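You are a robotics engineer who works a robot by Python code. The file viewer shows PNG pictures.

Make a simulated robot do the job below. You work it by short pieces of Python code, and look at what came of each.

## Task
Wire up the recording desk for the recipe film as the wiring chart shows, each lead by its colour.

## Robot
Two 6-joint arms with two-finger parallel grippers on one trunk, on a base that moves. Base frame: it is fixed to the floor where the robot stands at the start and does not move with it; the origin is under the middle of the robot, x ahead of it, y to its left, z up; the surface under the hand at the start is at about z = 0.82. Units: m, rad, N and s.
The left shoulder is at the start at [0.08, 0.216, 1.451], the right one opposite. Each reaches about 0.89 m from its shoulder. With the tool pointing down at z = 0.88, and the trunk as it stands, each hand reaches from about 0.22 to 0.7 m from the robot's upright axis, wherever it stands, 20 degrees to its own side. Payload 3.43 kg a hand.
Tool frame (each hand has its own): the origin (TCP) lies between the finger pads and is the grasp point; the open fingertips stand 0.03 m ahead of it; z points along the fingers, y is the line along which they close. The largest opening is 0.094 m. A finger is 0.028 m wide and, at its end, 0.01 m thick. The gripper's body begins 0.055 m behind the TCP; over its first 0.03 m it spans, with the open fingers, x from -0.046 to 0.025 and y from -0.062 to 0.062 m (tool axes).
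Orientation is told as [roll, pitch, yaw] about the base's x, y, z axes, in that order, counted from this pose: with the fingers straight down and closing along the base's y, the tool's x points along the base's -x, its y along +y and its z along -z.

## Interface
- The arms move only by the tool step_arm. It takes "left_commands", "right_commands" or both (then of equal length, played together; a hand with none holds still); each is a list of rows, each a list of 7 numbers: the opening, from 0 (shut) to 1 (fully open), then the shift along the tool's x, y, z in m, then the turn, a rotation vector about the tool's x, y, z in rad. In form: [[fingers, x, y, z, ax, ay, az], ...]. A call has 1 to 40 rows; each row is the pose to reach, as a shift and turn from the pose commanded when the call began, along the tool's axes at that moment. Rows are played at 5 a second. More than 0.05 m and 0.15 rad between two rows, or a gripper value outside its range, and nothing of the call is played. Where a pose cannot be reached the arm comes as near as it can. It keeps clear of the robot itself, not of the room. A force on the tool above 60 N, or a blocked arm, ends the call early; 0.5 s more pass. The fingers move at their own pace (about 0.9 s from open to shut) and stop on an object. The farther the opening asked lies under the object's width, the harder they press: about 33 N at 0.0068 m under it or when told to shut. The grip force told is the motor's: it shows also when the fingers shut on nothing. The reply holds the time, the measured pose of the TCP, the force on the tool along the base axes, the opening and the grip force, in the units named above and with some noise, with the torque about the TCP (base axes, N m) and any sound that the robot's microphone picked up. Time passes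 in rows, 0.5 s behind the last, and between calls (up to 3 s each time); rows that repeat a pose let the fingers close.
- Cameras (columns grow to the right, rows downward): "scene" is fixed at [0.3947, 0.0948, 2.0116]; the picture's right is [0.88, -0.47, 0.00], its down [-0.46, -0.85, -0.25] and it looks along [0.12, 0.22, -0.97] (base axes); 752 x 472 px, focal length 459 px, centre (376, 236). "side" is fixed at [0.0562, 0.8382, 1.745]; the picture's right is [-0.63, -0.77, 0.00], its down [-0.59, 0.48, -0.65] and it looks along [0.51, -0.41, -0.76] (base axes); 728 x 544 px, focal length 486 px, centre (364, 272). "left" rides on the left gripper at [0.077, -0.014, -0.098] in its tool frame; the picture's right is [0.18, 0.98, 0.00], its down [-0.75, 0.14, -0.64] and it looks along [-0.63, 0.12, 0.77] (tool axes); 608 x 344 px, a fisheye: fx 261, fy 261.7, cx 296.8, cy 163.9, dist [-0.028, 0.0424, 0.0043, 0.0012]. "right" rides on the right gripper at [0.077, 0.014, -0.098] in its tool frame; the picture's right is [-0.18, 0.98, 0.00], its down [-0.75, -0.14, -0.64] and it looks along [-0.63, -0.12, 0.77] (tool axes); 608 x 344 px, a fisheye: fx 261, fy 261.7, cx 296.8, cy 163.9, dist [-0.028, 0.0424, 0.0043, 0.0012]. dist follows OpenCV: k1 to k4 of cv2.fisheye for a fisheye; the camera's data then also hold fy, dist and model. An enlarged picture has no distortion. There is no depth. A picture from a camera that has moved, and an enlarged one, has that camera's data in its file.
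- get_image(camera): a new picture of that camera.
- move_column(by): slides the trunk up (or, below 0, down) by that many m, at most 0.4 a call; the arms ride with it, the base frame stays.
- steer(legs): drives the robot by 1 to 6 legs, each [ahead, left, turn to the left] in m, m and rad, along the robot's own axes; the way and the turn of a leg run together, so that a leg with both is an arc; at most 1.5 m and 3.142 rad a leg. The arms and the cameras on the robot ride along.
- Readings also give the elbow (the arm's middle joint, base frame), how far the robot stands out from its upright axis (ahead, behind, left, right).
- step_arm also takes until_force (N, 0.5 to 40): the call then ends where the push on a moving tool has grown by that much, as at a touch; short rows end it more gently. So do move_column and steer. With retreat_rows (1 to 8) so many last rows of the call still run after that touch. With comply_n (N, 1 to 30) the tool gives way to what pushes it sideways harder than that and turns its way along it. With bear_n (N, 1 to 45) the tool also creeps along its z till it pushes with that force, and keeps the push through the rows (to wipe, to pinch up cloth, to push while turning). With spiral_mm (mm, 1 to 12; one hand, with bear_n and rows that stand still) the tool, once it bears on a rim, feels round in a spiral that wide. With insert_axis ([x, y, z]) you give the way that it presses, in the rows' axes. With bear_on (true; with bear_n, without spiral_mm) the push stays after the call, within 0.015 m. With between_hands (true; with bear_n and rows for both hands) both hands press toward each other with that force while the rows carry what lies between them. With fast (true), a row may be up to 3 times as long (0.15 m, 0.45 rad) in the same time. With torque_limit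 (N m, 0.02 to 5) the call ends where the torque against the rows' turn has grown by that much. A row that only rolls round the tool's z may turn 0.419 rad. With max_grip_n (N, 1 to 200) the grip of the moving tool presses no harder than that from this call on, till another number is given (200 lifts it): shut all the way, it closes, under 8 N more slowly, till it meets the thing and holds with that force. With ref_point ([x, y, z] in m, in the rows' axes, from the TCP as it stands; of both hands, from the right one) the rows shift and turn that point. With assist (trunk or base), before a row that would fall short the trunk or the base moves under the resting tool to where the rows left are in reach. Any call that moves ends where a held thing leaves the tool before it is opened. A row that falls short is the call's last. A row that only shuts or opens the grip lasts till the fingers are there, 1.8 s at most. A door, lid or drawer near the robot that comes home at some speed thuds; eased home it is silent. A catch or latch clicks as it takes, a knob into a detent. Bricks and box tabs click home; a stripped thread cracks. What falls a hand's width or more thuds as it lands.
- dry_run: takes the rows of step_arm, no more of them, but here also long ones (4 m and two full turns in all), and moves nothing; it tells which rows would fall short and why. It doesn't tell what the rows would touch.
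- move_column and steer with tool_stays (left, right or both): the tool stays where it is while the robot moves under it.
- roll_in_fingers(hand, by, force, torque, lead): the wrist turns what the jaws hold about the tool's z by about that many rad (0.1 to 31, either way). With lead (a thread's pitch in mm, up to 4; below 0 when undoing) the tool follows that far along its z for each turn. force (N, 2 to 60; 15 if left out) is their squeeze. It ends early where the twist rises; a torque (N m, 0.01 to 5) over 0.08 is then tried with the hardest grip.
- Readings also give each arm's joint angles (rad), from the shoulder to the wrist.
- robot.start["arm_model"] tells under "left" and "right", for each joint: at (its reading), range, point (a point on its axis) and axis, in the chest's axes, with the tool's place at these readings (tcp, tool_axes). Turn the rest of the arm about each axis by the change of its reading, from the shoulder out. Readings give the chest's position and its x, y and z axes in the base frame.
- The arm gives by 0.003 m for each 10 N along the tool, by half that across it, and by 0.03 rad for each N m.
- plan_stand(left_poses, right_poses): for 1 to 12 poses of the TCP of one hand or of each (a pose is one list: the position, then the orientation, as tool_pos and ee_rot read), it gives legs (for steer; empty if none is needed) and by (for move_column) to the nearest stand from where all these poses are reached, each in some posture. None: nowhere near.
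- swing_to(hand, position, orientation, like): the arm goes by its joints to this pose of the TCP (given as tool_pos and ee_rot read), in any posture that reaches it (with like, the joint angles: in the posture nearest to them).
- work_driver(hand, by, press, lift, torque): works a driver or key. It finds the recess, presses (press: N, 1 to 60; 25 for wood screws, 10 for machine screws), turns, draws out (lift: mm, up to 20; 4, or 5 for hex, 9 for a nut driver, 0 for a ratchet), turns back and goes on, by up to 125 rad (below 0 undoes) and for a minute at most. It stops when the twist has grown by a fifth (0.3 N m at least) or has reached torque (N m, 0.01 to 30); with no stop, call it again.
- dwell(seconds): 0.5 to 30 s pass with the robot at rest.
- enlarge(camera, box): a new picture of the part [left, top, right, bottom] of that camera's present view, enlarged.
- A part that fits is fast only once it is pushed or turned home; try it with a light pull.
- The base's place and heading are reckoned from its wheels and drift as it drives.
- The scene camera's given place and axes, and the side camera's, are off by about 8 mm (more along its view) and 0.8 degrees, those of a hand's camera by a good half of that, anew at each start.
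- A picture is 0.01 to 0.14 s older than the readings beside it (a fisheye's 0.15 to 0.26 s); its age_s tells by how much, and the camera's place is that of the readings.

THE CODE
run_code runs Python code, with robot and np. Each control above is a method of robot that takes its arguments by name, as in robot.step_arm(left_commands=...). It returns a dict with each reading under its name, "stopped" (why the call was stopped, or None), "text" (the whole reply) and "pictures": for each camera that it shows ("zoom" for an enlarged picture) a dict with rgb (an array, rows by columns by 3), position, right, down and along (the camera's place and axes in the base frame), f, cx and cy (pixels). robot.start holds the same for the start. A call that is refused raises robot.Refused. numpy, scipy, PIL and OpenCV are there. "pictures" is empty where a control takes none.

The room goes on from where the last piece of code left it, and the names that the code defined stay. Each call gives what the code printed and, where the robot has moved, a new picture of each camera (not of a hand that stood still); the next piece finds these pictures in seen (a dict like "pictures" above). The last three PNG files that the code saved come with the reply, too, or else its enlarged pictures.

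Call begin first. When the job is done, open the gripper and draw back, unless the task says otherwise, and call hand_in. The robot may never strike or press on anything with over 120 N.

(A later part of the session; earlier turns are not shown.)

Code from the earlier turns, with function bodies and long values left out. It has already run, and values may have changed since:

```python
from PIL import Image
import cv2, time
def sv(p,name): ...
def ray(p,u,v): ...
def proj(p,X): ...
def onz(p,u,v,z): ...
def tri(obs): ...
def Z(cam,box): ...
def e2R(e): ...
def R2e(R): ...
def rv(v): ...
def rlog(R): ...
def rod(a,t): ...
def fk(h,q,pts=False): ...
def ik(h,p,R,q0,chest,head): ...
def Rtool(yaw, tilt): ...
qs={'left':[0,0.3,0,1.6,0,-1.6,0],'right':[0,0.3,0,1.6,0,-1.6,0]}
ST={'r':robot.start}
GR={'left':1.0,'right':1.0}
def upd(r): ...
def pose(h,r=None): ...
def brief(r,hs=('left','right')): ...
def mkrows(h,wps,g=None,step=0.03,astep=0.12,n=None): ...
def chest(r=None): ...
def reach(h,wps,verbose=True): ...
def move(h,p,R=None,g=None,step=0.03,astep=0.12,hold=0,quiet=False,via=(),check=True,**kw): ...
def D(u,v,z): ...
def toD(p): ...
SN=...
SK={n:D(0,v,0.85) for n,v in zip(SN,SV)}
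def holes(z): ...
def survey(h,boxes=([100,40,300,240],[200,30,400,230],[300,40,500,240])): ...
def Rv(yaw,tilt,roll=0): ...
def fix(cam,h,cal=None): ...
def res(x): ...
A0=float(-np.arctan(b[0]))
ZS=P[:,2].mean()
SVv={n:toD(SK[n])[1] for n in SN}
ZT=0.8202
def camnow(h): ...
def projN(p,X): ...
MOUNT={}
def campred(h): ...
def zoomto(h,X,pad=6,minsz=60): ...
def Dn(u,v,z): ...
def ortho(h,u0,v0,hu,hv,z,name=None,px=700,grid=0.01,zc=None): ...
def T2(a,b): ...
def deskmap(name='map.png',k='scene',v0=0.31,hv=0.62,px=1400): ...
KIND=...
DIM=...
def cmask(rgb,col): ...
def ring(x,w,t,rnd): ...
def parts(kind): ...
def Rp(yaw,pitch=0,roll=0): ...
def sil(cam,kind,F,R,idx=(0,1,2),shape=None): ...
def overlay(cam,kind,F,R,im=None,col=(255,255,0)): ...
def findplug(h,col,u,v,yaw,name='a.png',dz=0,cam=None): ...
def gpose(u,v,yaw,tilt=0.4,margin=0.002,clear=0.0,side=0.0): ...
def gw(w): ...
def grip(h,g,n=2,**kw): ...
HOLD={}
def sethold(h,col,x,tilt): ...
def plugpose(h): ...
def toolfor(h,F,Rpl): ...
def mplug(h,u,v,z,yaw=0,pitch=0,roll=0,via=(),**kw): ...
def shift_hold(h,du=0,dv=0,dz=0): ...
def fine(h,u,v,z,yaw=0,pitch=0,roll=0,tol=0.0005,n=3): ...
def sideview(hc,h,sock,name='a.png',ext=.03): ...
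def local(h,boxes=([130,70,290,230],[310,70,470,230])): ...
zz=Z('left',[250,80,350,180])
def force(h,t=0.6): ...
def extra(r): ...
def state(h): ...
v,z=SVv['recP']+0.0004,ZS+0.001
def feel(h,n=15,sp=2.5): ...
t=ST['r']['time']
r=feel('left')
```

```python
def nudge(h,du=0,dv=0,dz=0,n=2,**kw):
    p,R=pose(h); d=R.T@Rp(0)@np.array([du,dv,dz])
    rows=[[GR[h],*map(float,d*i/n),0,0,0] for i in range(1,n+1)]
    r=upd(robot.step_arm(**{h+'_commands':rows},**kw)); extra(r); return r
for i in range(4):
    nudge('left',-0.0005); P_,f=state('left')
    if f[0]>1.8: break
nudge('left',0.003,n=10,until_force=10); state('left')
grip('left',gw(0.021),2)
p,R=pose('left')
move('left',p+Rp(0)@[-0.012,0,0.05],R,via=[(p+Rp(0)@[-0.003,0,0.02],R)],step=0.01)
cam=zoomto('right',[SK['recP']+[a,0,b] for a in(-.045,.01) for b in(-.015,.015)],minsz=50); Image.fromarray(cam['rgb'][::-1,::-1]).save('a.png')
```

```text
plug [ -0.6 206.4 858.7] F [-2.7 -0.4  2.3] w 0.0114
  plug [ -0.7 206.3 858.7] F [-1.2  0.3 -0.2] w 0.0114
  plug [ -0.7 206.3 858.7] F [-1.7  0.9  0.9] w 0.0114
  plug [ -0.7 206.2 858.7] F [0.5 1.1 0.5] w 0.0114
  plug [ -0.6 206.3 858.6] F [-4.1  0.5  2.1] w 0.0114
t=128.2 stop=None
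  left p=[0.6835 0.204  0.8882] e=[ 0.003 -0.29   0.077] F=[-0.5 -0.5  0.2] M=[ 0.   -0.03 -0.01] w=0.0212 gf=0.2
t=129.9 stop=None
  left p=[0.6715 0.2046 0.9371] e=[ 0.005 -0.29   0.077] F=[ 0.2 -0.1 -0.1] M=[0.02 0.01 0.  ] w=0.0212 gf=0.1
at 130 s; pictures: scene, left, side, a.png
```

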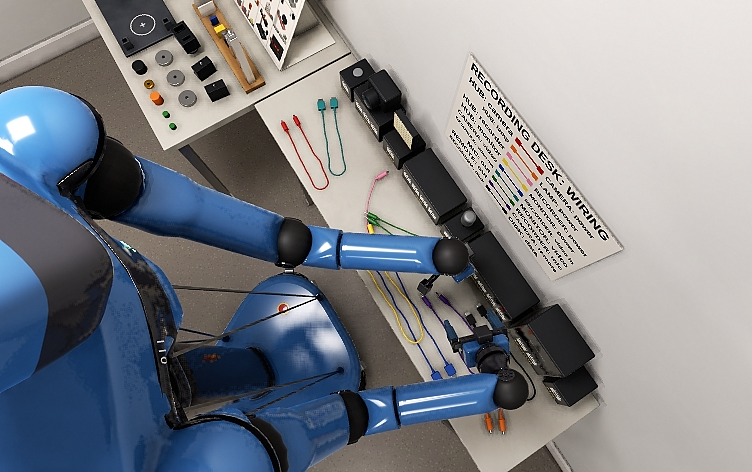

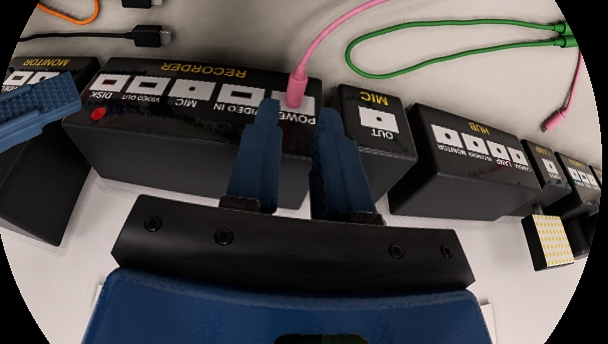

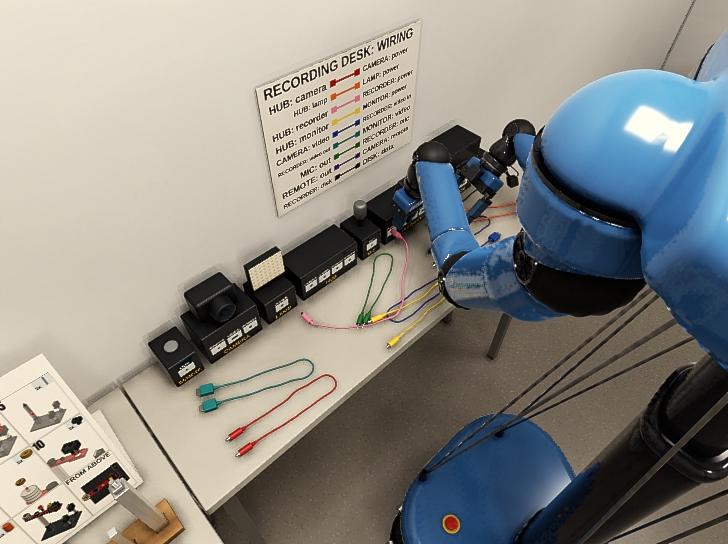

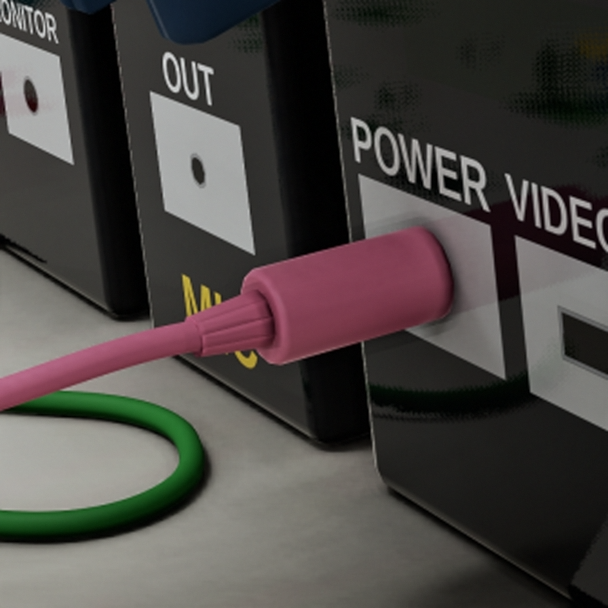

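```python
move('right',D(-0.14,-0.02,0.97),Rv(0.6,0.5))
move('left',D(-0.075,0.50,0.93),Rv(0,0.3),g=gw(0.04),via=[(D(-0.09,0.25,0.96),None)],hold=1)
x=findplug('left','pink',-0.025,0.53,0.1)
o=ortho('left',-0.10,0.47,0.08,0.10,ZT+0.005,'b.png',grid=0.02)
_=ortho('scene',-0.11,0.25,0.15,0.3,ZT+0.003,'c.png',px=1000,grid=0.05)
```

```text
t=131.6 stop=None
  right p=[ 0.5816 -0.0292  0.9692] e=[-0.006 -0.5    0.667] F=[ 0.  -0.1  0.6] M=[0.   0.01 0.  ] w=0.0937 gf=0.0
t=134.7 stop=None
  left p=[0.6119 0.4946 0.9273] e=[-0.003 -0.303  0.065] F=[0.1 0.4 0.7] M=[ 0.01  0.   -0.02] w=0.0404 gf=0.0
plug pink u,v,yaw [-0.0339  0.527  -0.0067] fill 0.933
at 135 s; pictures: scene, right, left, side, a.png, b.png, c.png
```

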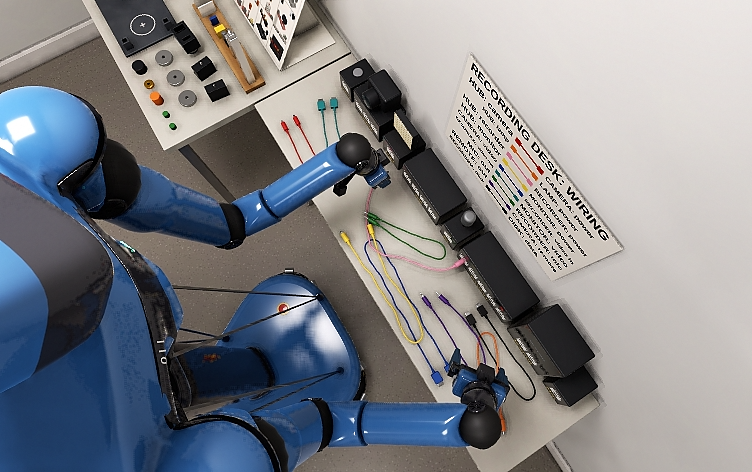

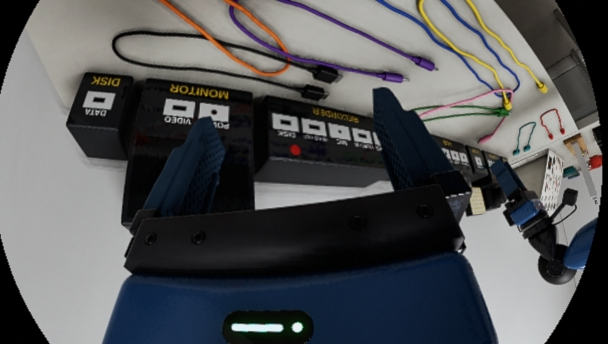

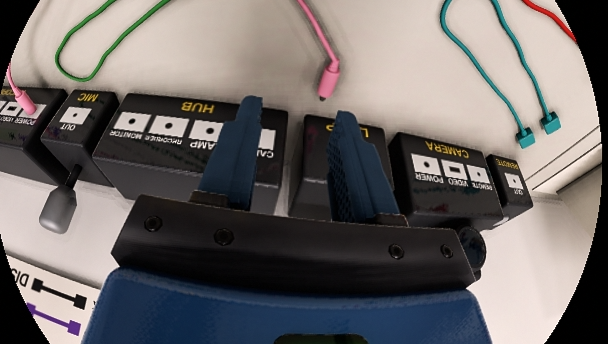

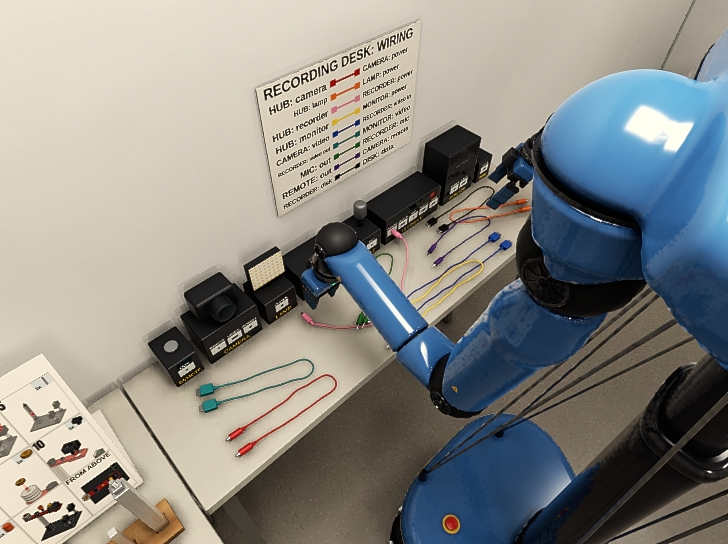

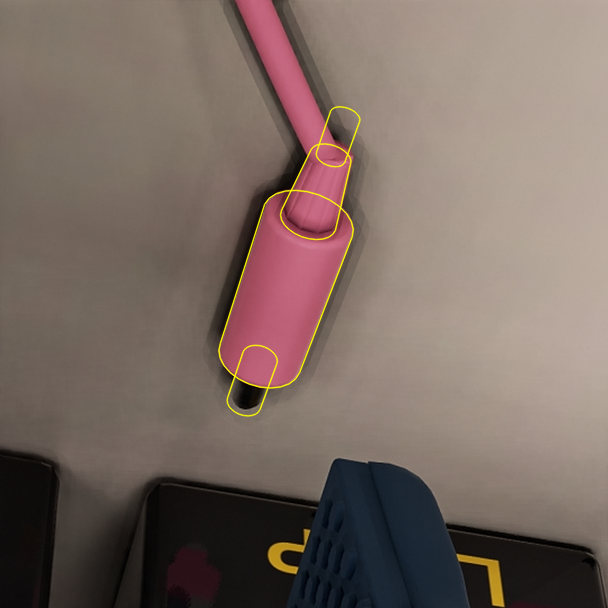

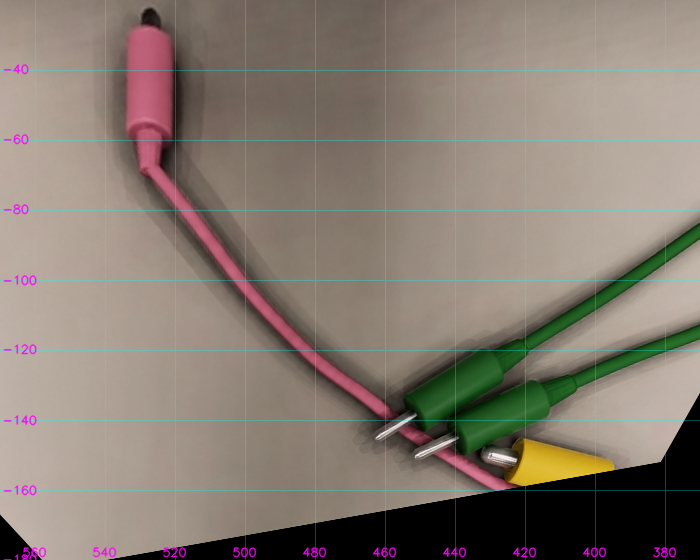

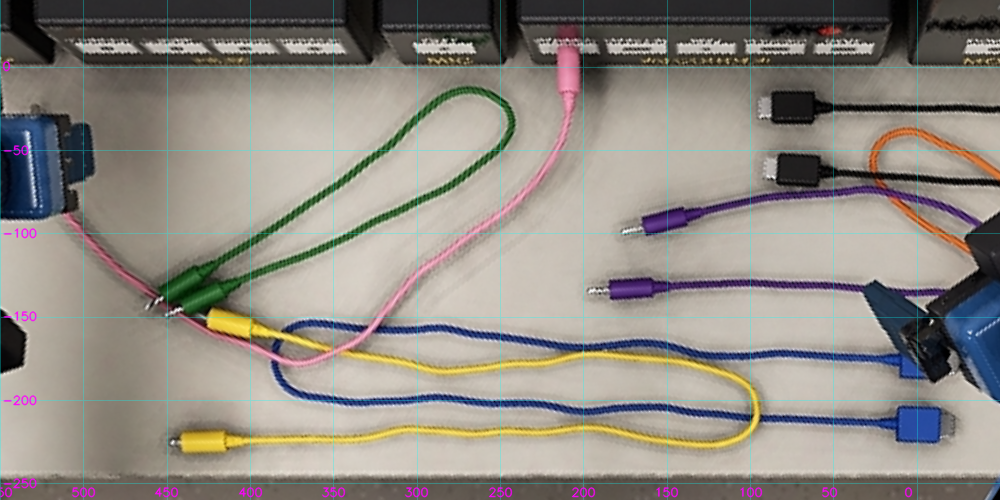

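```python
def pick(h,col,x,tilt=0.35,ow=0.014,side=0.0,margin=0.003,refit=True,name=None):
    k=KIND[col]; g=gw(DIM[k]['w']+ow+2*abs(side))
    p,R=gpose(*x,tilt,margin=margin,side=side)
    move(h,p+[0,0,0.03],R,g=g,hold=1,quiet=True)
    if refit: x=findplug(h,col,*x,name=name); p,R=gpose(*x,tilt,margin=margin,side=side)
    move(h,p+[0,0,0.018],R,step=0.01,hold=1,quiet=True)
    r=move(h,p+[0,0,0.005],R,step=0.004,until_force=3,quiet=True)
    if r['stopped']: print('early touch',r[h+'_tool_pos'][2]-p[2]); return None
    r=move(h,p+[0,0,-0.003],R,step=0.0015,until_force=2.5,quiet=True)
    dz=r[h+'_tool_pos'][2]-p[2]; print('touch dz %.4f'%dz)
    if dz>0.002: print('too high'); return None
    r=grip(h,0.0,3); sethold(h,col,x,tilt)
    H=HOLD[h]; H['F']=H['F']+H['R']@[0,0,( -0.0135*np.sin(tilt)-0.03*np.cos(tilt)+DIM[k]['t']/2)-(H['R'].T@H['F'])[2]]
    print('F',H['F']); return x
_m=move
def move(h,*a,**kw):
    return _m(h,*a,**kw)
x=pick('left','pink',x)
mplug('left',-0.075,0.56,0.84,0.1,step=0.012,via=[(-0.04,0.53,0.835,0)],quiet=True)
mplug('left',-0.05,SVv['hubR'],0.92,0,via=[(-0.075,0.54,0.93,0.1)],step=0.02,quiet=True)
mplug('left',-0.02,SVv['hubR'],ZS,0,step=0.015,quiet=True)
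fine('left',-0.014,SVv['hubR'],ZS)
L=local('left')
zz=Z('left',[250,80,350,180]); Image.fromarray(overlay(fix(zz,'left'),'barrel',*plugpose('left'))[::-1,::-1]).save('b.png')
```

```text
plug pink u,v,yaw [-0.0331  0.5264 -0.0108] fill 0.944
t=139.3 stop=stopped in row 6 (left hand): the force on the tool changed by as much as was asked; the commanded pose now lies on the row's line, as far along as the tool got
  left p=[0.6272 0.5219 0.8532] e=[ 0.006 -0.348  0.055] F=[-0.3  0.4  0.2] M=[ 0.   -0.02 -0.02] w=0.0271 gf=0.1
touch dz 0.0002
t=140.4 stop=None
  left p=[0.6273 0.5217 0.8532] e=[ 0.005 -0.346  0.053] F=[-0.3 -0.4  0.2] M=[-0.01 -0.01  0.01] w=0.0112 gf=32.8
hold [-0.014   0.      0.0332]
F [-0.0141  0.      0.0331]
fine err [0.0011 0.0007 0.0006] [-0.0038  0.0007  0.002 ]
   hubM [1.7 0.6]
   hubC [-0.4  0.6]
at 148 s; pictures: scene, left, side, b.png
```

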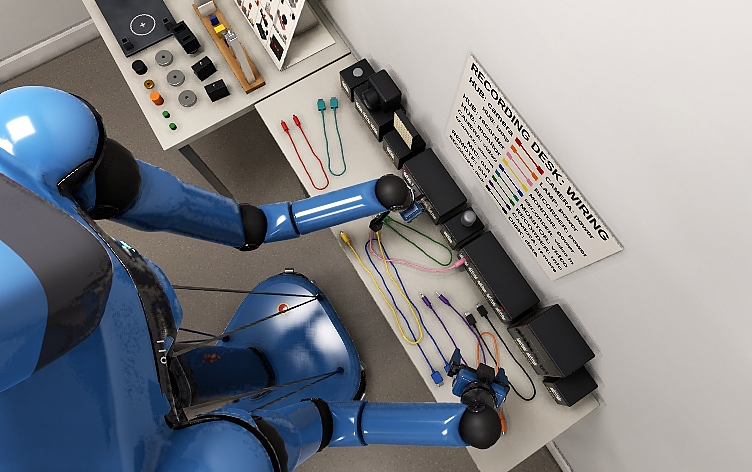

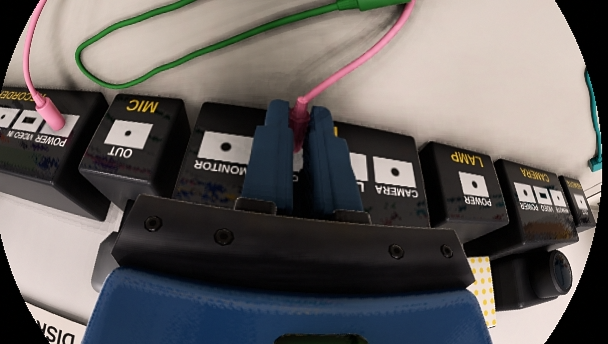

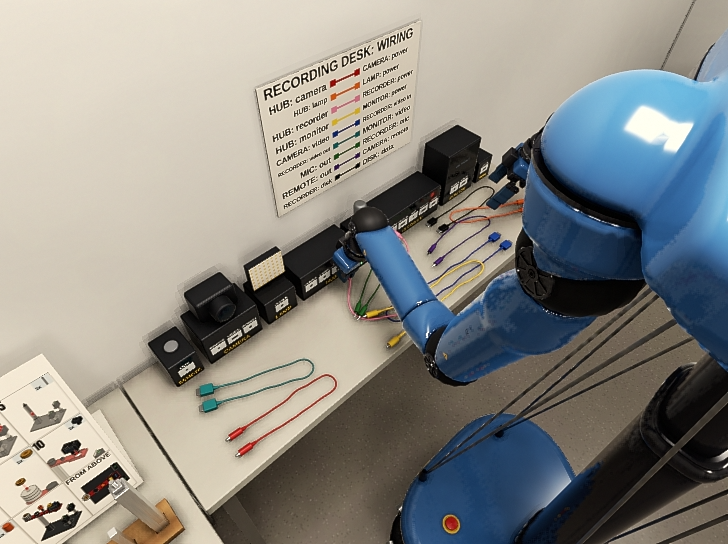

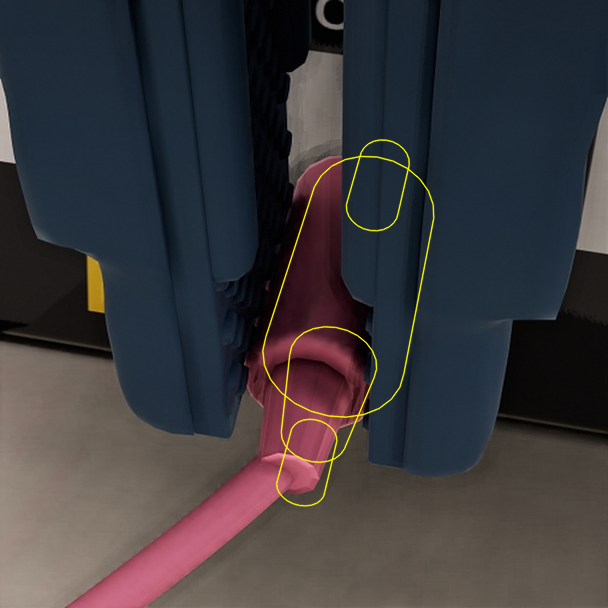

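```python
YOFF={'left':0.0017,'right':0.0}
HOLD['left']['F'][1]=YOFF['left']
fine('left',-0.016,SVv['hubR'],ZS)
move('right',D(-0.09,0.245,0.93),Rv(1.25,0.7),g=1.0,via=[(D(-0.12,0.12,0.96),Rv(1.1,0.6))],hold=1)
cam=sideview('right','left','hubR',ext=.04)
zz=Z('left',[250,80,350,180]); Image.fromarray(overlay(fix(zz,'left'),'barrel',*plugpose('left'))[::-1,::-1]).save('b.png')
```

```text
fine err [-0.0005  0.0006 -0.0017] [-0.0021  0.0039 -0.0013]
t=152.4 stop=None
  right p=[0.6134 0.2426 0.9307] e=[-0.002 -0.698  1.319] F=[-0.5 -0.9  0.7] M=[0.   0.   0.02] w=0.0937 gf=0.0
at 152 s; pictures: scene, right, left, side, a.png, b.png
```

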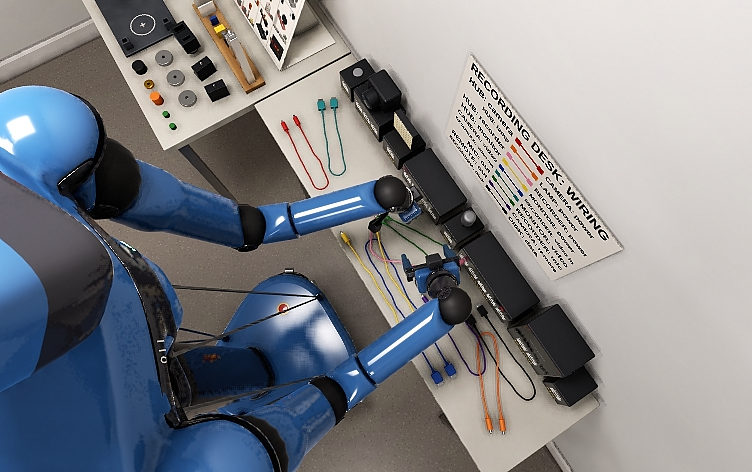

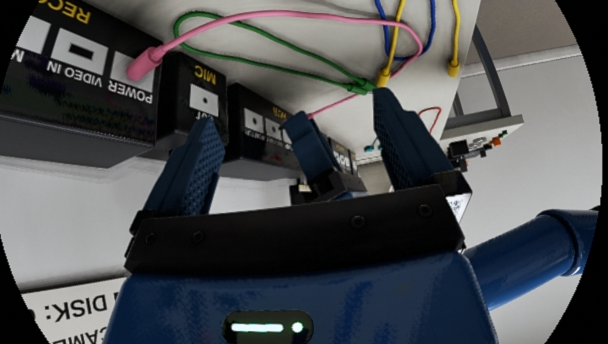

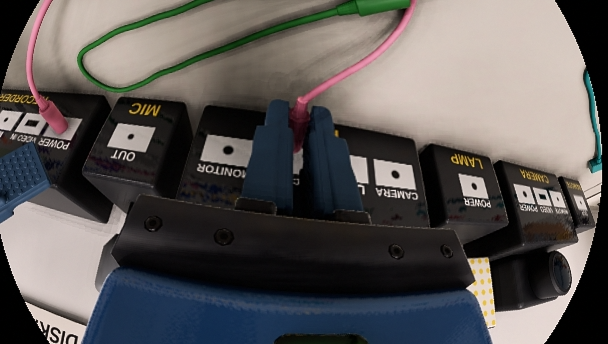

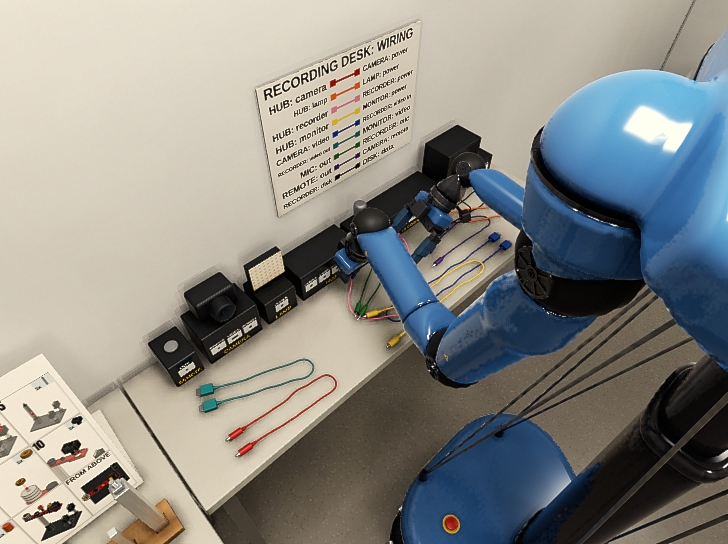

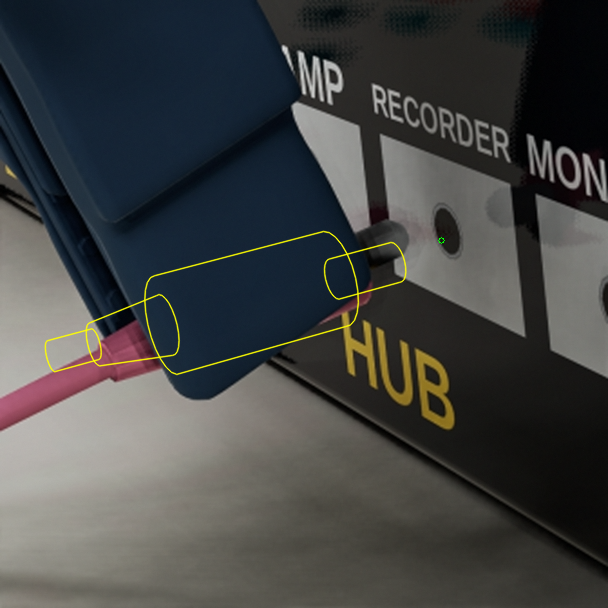

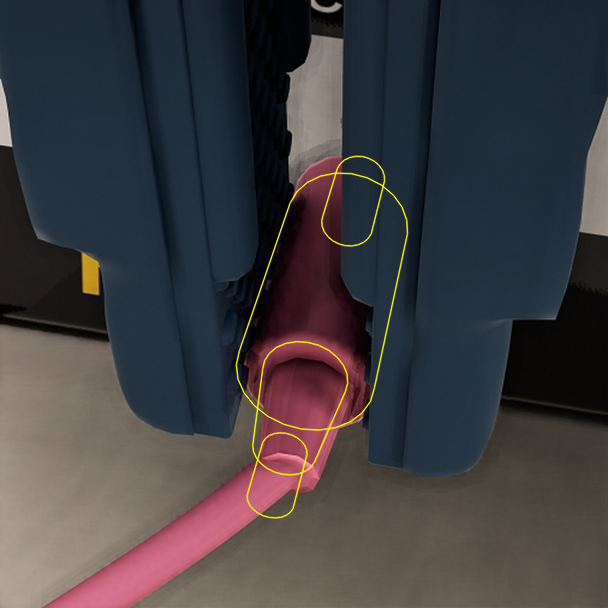

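```python
def settle(t=0.5): return upd(robot.dwell(seconds=t))
def fine(h,u,v,z,yaw=0,pitch=0,roll=0,tol=0.0006,n=4):
    mplug(h,u,v,z,yaw,pitch,roll,step=0.008,astep=0.05,hold=1,quiet=True)
    for i in range(n+1):
        settle(0.6)
        F,R=plugpose(h); e=toD(F)-[u,v,z]; a=rlog(R@Rp(yaw,pitch,roll).T)
        if (np.abs(e[1:]).max()<tol and abs(e[0])<0.001 and np.abs(a).max()<0.012) or i==n: break
        nudge(h,*(-0.6*e))
    print('fine err mm',(e*1000).round(1),a.round(3),i)
def shiftcam(cam,X,uv):
    c=dict(cam); d=np.array(uv)-proj(cam,X); c['cx']=cam['cx']+d[0]; c['cy']=cam['cy']+d[1]; return c
def flip(uv,cam): H,W=cam['rgb'].shape[:2]; return np.array([W-1-uv[0],H-1-uv[1]],float)
def remeasure(h,cam,tip,rear,sock=None,suv=None,flipped=True):
    fl=(lambda q:flip(q,cam)) if flipped else np.array
    if sock: cam=shiftcam(cam,SK[sock],fl(suv))
    p,R=pose(h); H=HOLD[h]; d=DIM[H['kind']]; P=[]
    for q in (tip,rear):
        o,dr=ray(cam,*fl(q)); o=R.T@(o-p); dr=R.T@dr; P.append(o+dr*(H['F'][1]-o[1])/dr[1])
    ax=P[0]-P[1]; L=np.linalg.norm(ax); ax/=L
    Fn=(P[0]-ax*d['pin']+P[1]+ax*(d['L']+.010))/2
    Rn=np.stack([ax,[0,1,0],np.cross(ax,[0,1,0])],1)
    print('len %.4f (model %.4f)'%(L,d['pin']+d['L']+.01),'dF',(H['R'].T@(Fn-H['F'])*1000).round(1),'dpitch',-rlog(H['R'].T@Rn)[1])
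    H['F'],H['R']=Fn,Rn
print(plugpose('left')[0]); settle(); print(plugpose('left')[0])
remeasure('left',cam,(404,238),(111,364),'hubR',(447,231))
fine('left',-0.014,SVv['hubR'],ZS)
cam=sideview('right','left','hubR',ext=.04)
zz=Z('left',[250,80,350,180]); Image.fromarray(overlay(fix(zz,'left'),'barrel',*plugpose('left'))[::-1,::-1]).save('b.png')
```

```text
[0.6771 0.3935 0.8577]
[0.6772 0.3936 0.8576]
len 0.0447 (model 0.0445) dF [ 0.6 -0.   0.7] dpitch 0.13775993627873206
fine err mm [ 0.  -0.3 -0.1] [-0.003 -0.003 -0.002] 4
at 160 s; pictures: scene, left, side, a.png, b.png
```

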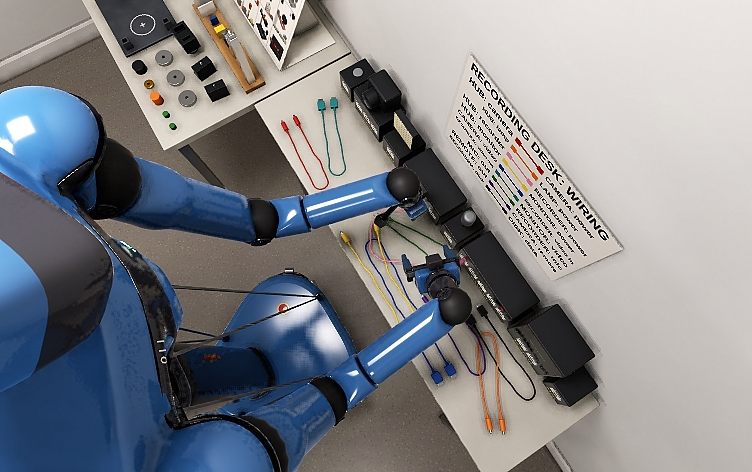

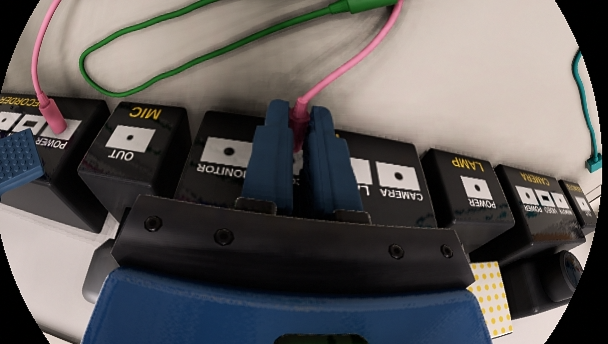

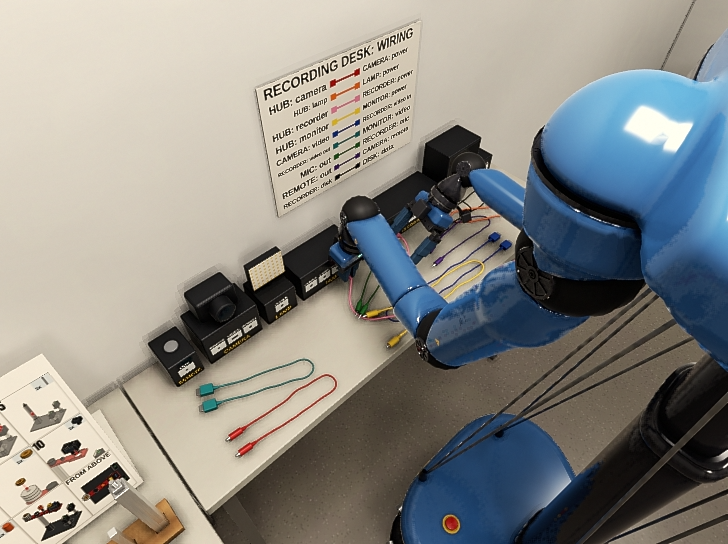

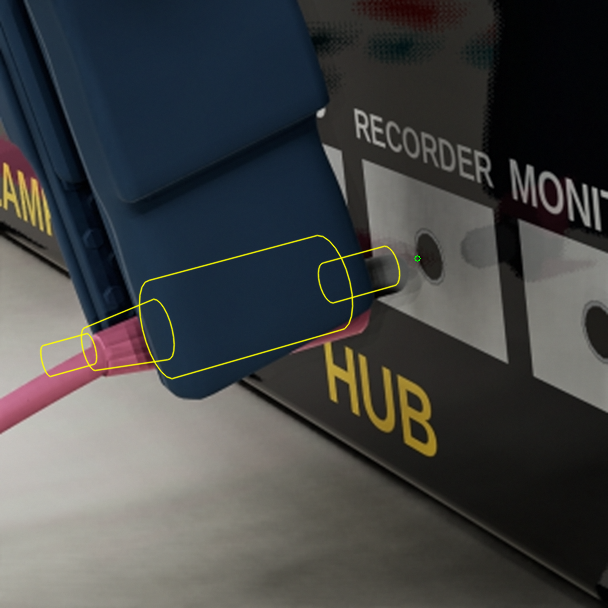

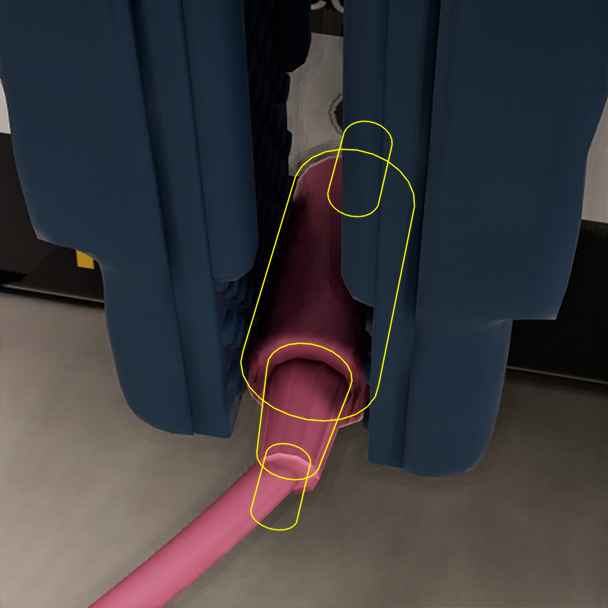

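```python
shift_hold('left',0,0,-0.0012)
fine('left',-0.013,SVv['hubR'],ZS)
def push(h,d,f=12,step=0.001):
    n=int(np.ceil(abs(d)/step)); r=nudge(h,d,n=n,until_force=f); return r
r=push('left',0.02,12); state('left')
cam=sideview('right','left','hubR',ext=.04)
```

```text
fine err mm [0.1 0.4 0.2] [-0.003 -0.003 -0.002] 0
  >> stopped in row 17 (left hand): the force on the tool changed by as much as was asked; the commanded pose now lies on the row's line, as far along as the tool got
  plug [ -3.  394.4 858.8] F [-5.1  2.2  0.9] w 0.0112
at 165 s; pictures: scene, left, side, a.png
```

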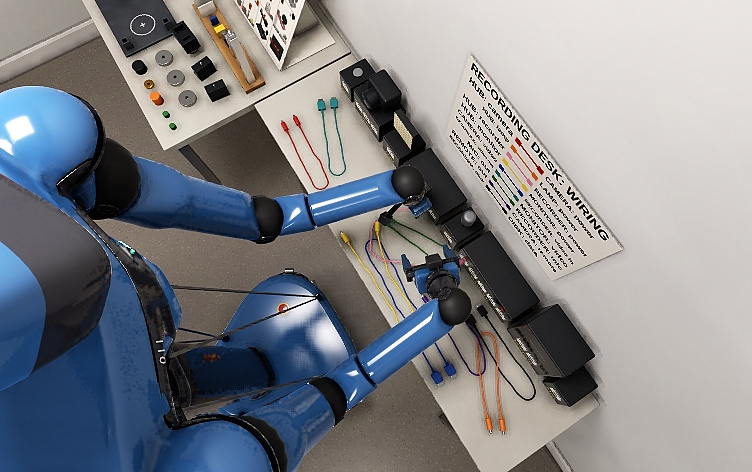

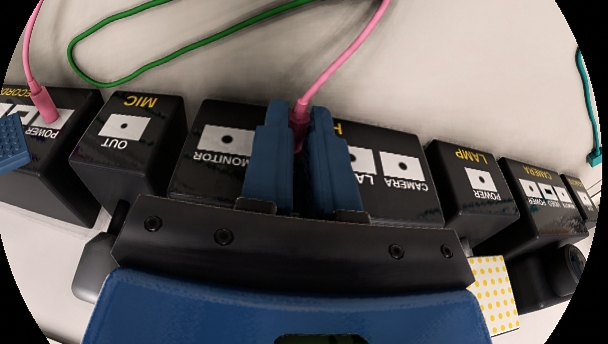

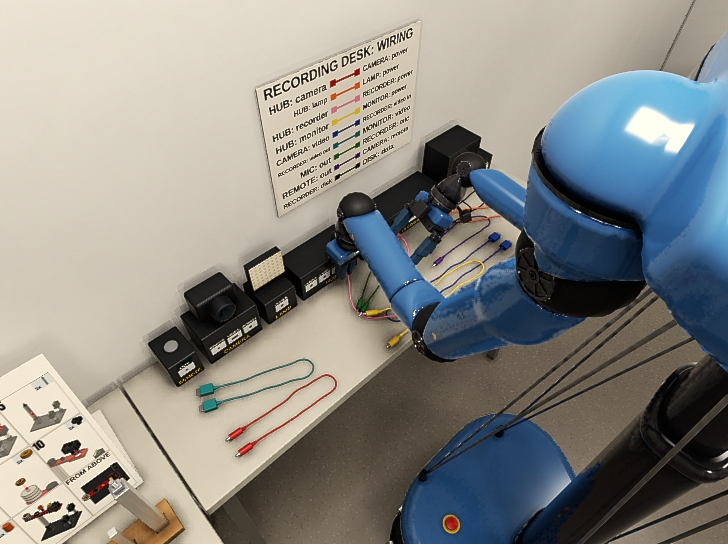

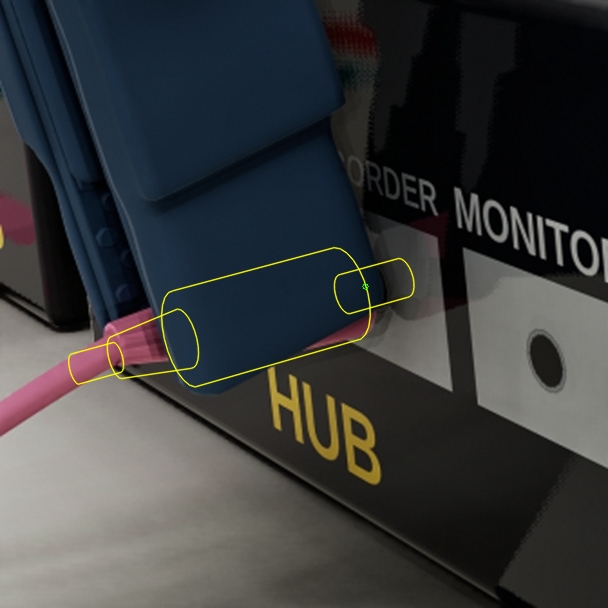

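```python
r=push('left',0.012,14); state('left')
cam=sideview('right','left','hubR',ext=.04)
```

```text
>> heard: snap
  >> stopped in row 12 (left hand): the force on the tool changed by as much as was asked; the commanded pose now lies on the row's line, as far along as the tool got
  plug [  0.3 395.1 859.2] F [-4.4  3.6 -1.2] w 0.0112
at 169 s; pictures: scene, left, side, a.png
```

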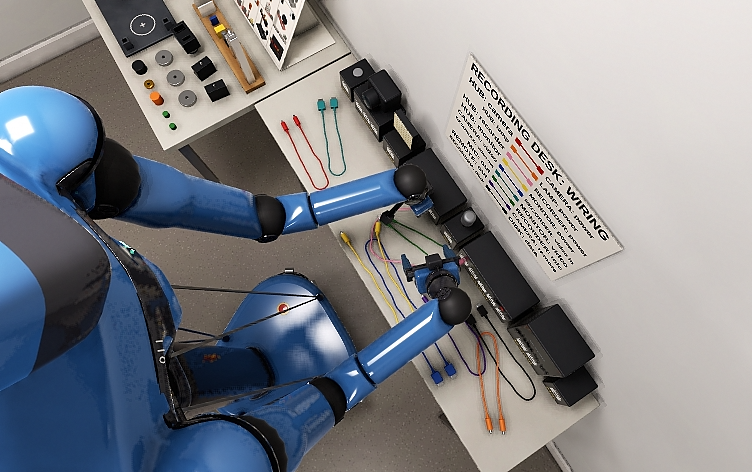

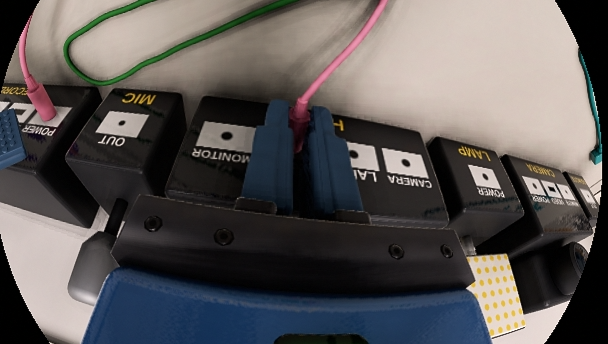

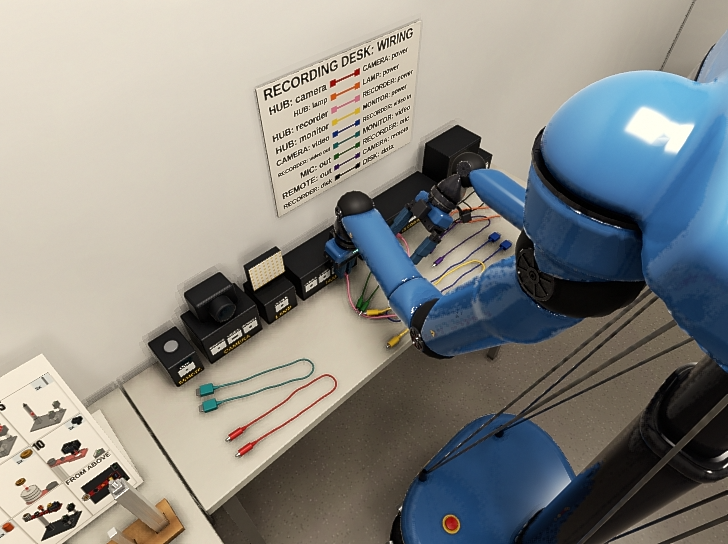

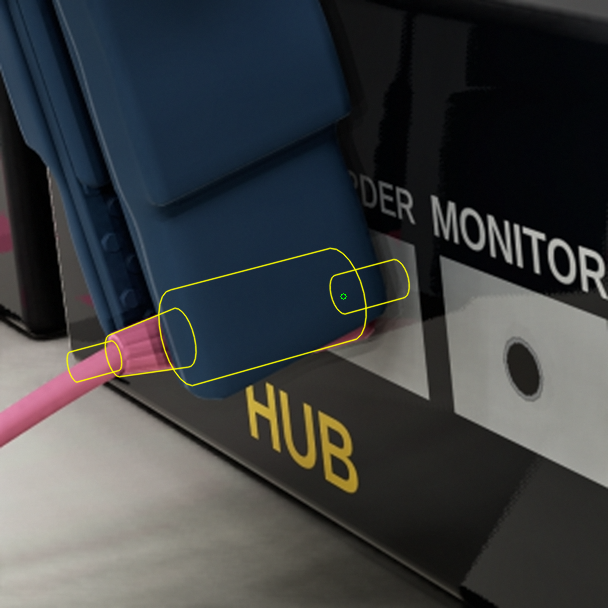

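```python
def pulltest(h,fmax=2.0):
    P0,f=state(h)
    for i in range(8):
        d=float(np.clip((fmax+0.5-f[0])/3.0,0.6,1.8))*0.001
        nudge(h,-d); settle(0.5); f=force(h,0.6); P=toD(plugpose(h)[0])
        if f[0]>fmax or P[0]-P0[0]<-0.0015: break
    print('  pull: F',f.round(1),'moved mm %.1f'%((P[0]-P0[0])*1000))
    return P[0]-P0[0]>-0.0012 and f[0]>fmax-0.5
def release(h,repress=True):
    if repress: push(h,0.006,9)
    grip(h,gw(DIM[HOLD[h]['kind']]['w']+0.008),2)
    p,R=pose(h)
    move(h,p+Rp(0)@[-0.03,0,0.06],R,via=[(p+Rp(0)@[-0.005,0,0.02],R)],step=0.01,quiet=True)
ok=pulltest('left'); print(ok)
release('left')
cam=zoomto('right',[SK['hubR']+[a,0,b] for a in(-.045,.01) for b in(-.015,.015)],minsz=50); Image.fromarray(cam['rgb'][::-1,::-1]).save('a.png')
move('right',D(-0.16,-0.15,1.0),Rv(0,0.5),via=[(D(-0.13,0.12,0.98),Rv(0.8,0.6))],quiet=True)
move('left',D(-0.15,0.62,1.0),Rv(0,0.45),quiet=True)
_=deskmap()
```

```text
plug [  0.3 395.1 859.2] F [-5.2  3.9 -0.6] w 0.0112
  pull: F [ 2.8  3.3 -2.1] moved mm 0.8
True
  >> stopped in row 6 (left hand): the force on the tool changed by as much as was asked; the commanded pose now lies on the row's line, as far along as the tool got
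t=177.3 stop=None
  left p=[0.6734 0.3912 0.8898] e=[-0.001 -0.215  0.066] F=[0.7 0.  0.3] M=[ 0.03 -0.05  0.03] w=0.0211 gf=0.1
at 185 s; pictures: scene, right, left, side, a.png, map.png
```

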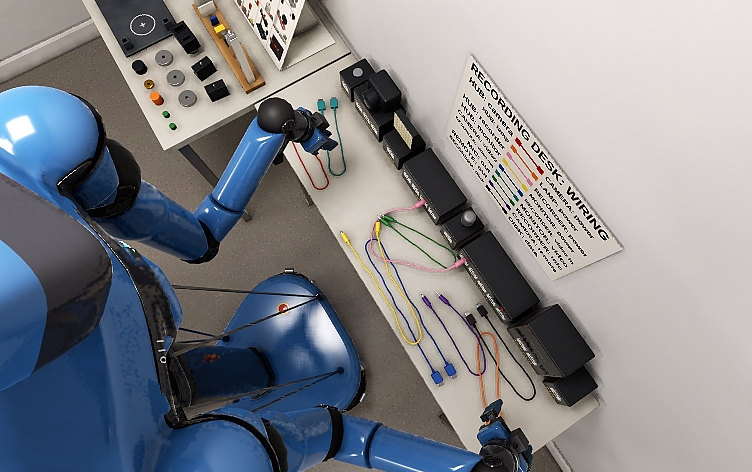

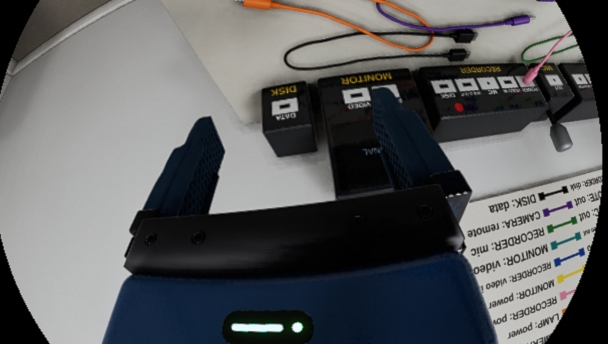

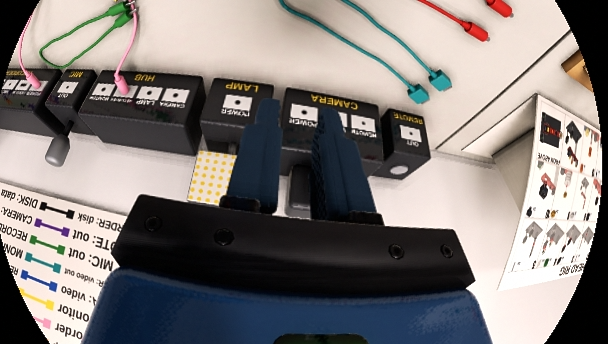

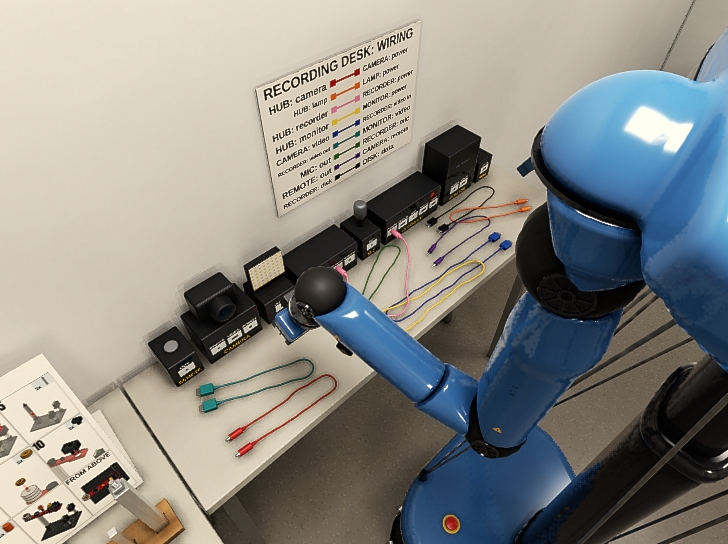

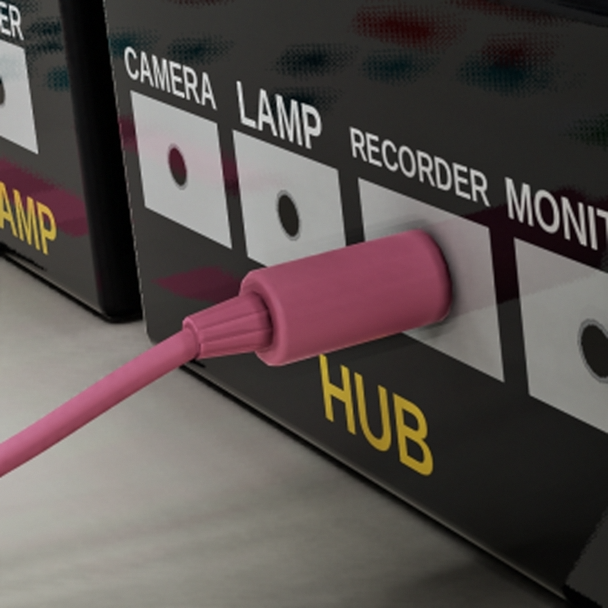

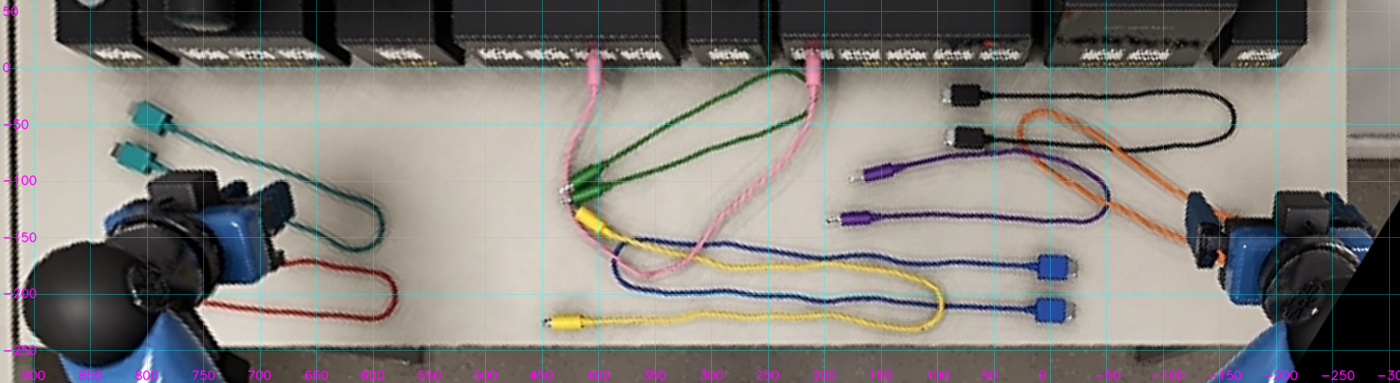

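```python
def canreach(h,p,R,cz=None):
    c,hd=chest(); c=c.copy()
    if cz: c[2]=cz
    q,e,m=ik(h,p,R,qs[h],c,hd); return round(e,3),round(m,2),round(q[3],2)
for cz in (1.42,1.37,1.33):
    print(cz,[canreach('left',D(-0.107,0.115,z),Rv(-np.pi/2,t),cz) for t in (0.0,0.1) for z in (0.851,1.03)])
    print('   ',[canreach('left',D(-0.07,0.68,z),Rv(-np.pi/2,t),cz) for t in (0.0,) for z in (0.851,1.0)],[canreach('left',D(-0.1,0.45,z),Rv(-np.pi/2,0),cz) for z in (0.95,1.0,1.03)])
    print('   right',[canreach('right',D(-0.03,v,0.887),Rv(0,0.35),cz) for v in (0.434,0.5,0.559)], 'left',[canreach('left',D(-0.03,v,0.887),Rv(0,0.35),cz) for v in (0.088,0.128,0.167)])
    print('   left purple plug',canreach('left',*gpose(-0.133,0.178,1.6,0.35),cz),'left blue',canreach('left',*gpose(-0.21,-0.012,-1.57,0.35),cz))
```

```text
1.42 [(np.float64(0.005), np.float64(0.08), np.float64(0.12)), (np.float64(0.0), np.float64(0.13), np.float64(1.14)), (np.float64(0.0), np.float64(0.47), np.float64(0.5)), (np.float64(0.0), np.float64(0.17), np.float64(1.22))]
    [(np.float64(0.0), np.float64(0.43), np.float64(1.22)), (np.float64(0.005), np.float64(0.0), np.float64(1.62))] [(np.float64(0.0), np.float64(0.07), np.float64(1.71)), (np.float64(0.029), np.float64(0.0), np.float64(1.81)), (np.float64(0.063), np.float64(0.0), np.float64(1.87))]
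   right [(np.float64(0.0), np.float64(0.76), np.float64(0.96)), (np.float64(0.0), np.float64(0.5), np.float64(0.53)), (np.float64(0.031), np.float64(0.4), np.float64(0.43))] left [(np.float64(0.016), np.float64(0.4), np.float64(0.43)), (np.float64(0.0), np.float64(0.55), np.float64(0.58)), (np.float64(0.0), np.float64(0.8), np.float64(0.85))]
   left purple plug (np.float64(0.02), np.float64(0.0), np.float64(0.03)) left blue (np.float64(0.0), np.float64(0.73), np.float64(0.76))
1.37 [(np.float64(0.0), np.float64(0.55), np.float64(0.71)), (np.float64(0.0), np.float64(0.01), np.float64(1.22)), (np.float64(0.0), np.float64(0.56), np.float64(0.84)), (np.float64(0.0), np.float64(0.04), np.float64(1.3))]
    [(np.float64(0.0), np.float64(0.28), np.float64(1.39)), (np.float64(0.057), np.float64(0.0), np.float64(1.71))] [(np.float64(0.029), np.float64(0.0), np.float64(1.81)), (np.float64(0.087), np.float64(0.0), np.float64(1.9)), (np.float64(0.124), np.float64(0.0), np.float64(1.95))]
   right [(np.float64(0.0), np.float64(0.59), np.float64(1.14)), (np.float64(0.0), np.float64(0.7), np.float64(0.84)), (np.float64(0.006), np.float64(0.04), np.float64(0.07))] left [(np.float64(0.0), np.float64(0.52), np.float64(0.56)), (np.float64(0.0), np.float64(0.69), np.float64(0.86)), (np.float64(0.0), np.float64(0.62), np.float64(1.05))]
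   left purple plug (np.float64(0.0), np.float64(0.38), np.float64(0.54)) left blue (np.float64(0.0), np.float64(0.72), np.float64(1.01))
1.33 [(np.float64(0.0), np.float64(0.4), np.float64(0.89)), (np.float64(0.03), np.float64(0.0), np.float64(1.27)), (np.float64(0.0), np.float64(0.42), np.float64(0.99)), (np.float64(0.018), np.float64(0.0), np.float64(1.35))]
    [(np.float64(0.0), np.float64(0.16), np.float64(1.49)), (np.float64(0.1), np.float64(0.0), np.float64(1.77))] [(np.float64(0.075), np.float64(0.0), np.float64(1.88)), (np.float64(0.137), np.float64(0.0), np.float64(1.97)), (np.float64(0.179), np.float64(0.0), np.float64(2.02))]
   right [(np.float64(0.0), np.float64(0.48), np.float64(1.25)), (np.float64(0.0), np.float64(0.57), np.float64(0.98)), (np.float64(0.0), np.float64(0.53), np.float64(0.56))] left [(np.float64(0.0), np.float64(0.66), np.float64(0.77)), (np.float64(0.0), np.float64(0.56), np.float64(1.0)), (np.float64(0.0), np.float64(0.5), np.float64(1.17))]
   left purple plug (np.float64(0.0), np.float64(0.2), np.float64(0.78)) left blue (np.float64(0.0), np.float64(0.59), np.float64(1.14))
at 185 s; pictures: none, as the robot has not moved
```

```python
def lean(R,a): return Rp(0)@rv([0,-a,0])@Rp(0).T@R
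move('right',D(-0.2,-0.22,1.03),Rv(0,0.6),quiet=True)
move('left',D(-0.15,0.55,1.03),Rv(0,0.6),quiet=True)
r=upd(robot.move_column(by=-0.045)); print(r['chest position'])
move('left',D(-0.107,0.10,0.92),Rv(-np.pi/2,0.05),g=gw(0.062),via=[(D(-0.12,0.3,0.97),lean(Rv(-1.0,0.2),0.25))],hold=1)
o=ortho('left',-0.107,0.11,0.06,0.07,ZT+0.002,'b.png',grid=0.01)
```

```text
[0.0995, 0.2716, 1.379]
t=192.3 stop=None
  left p=[0.6026 0.0937 0.9206] e=[-0.002 -0.055 -1.509] F=[-0.1  0.7 -0.2] M=[-0.03 -0.04 -0.04] w=0.0618 gf=0.1
at 192 s; pictures: scene, right, left, side, b.png
```

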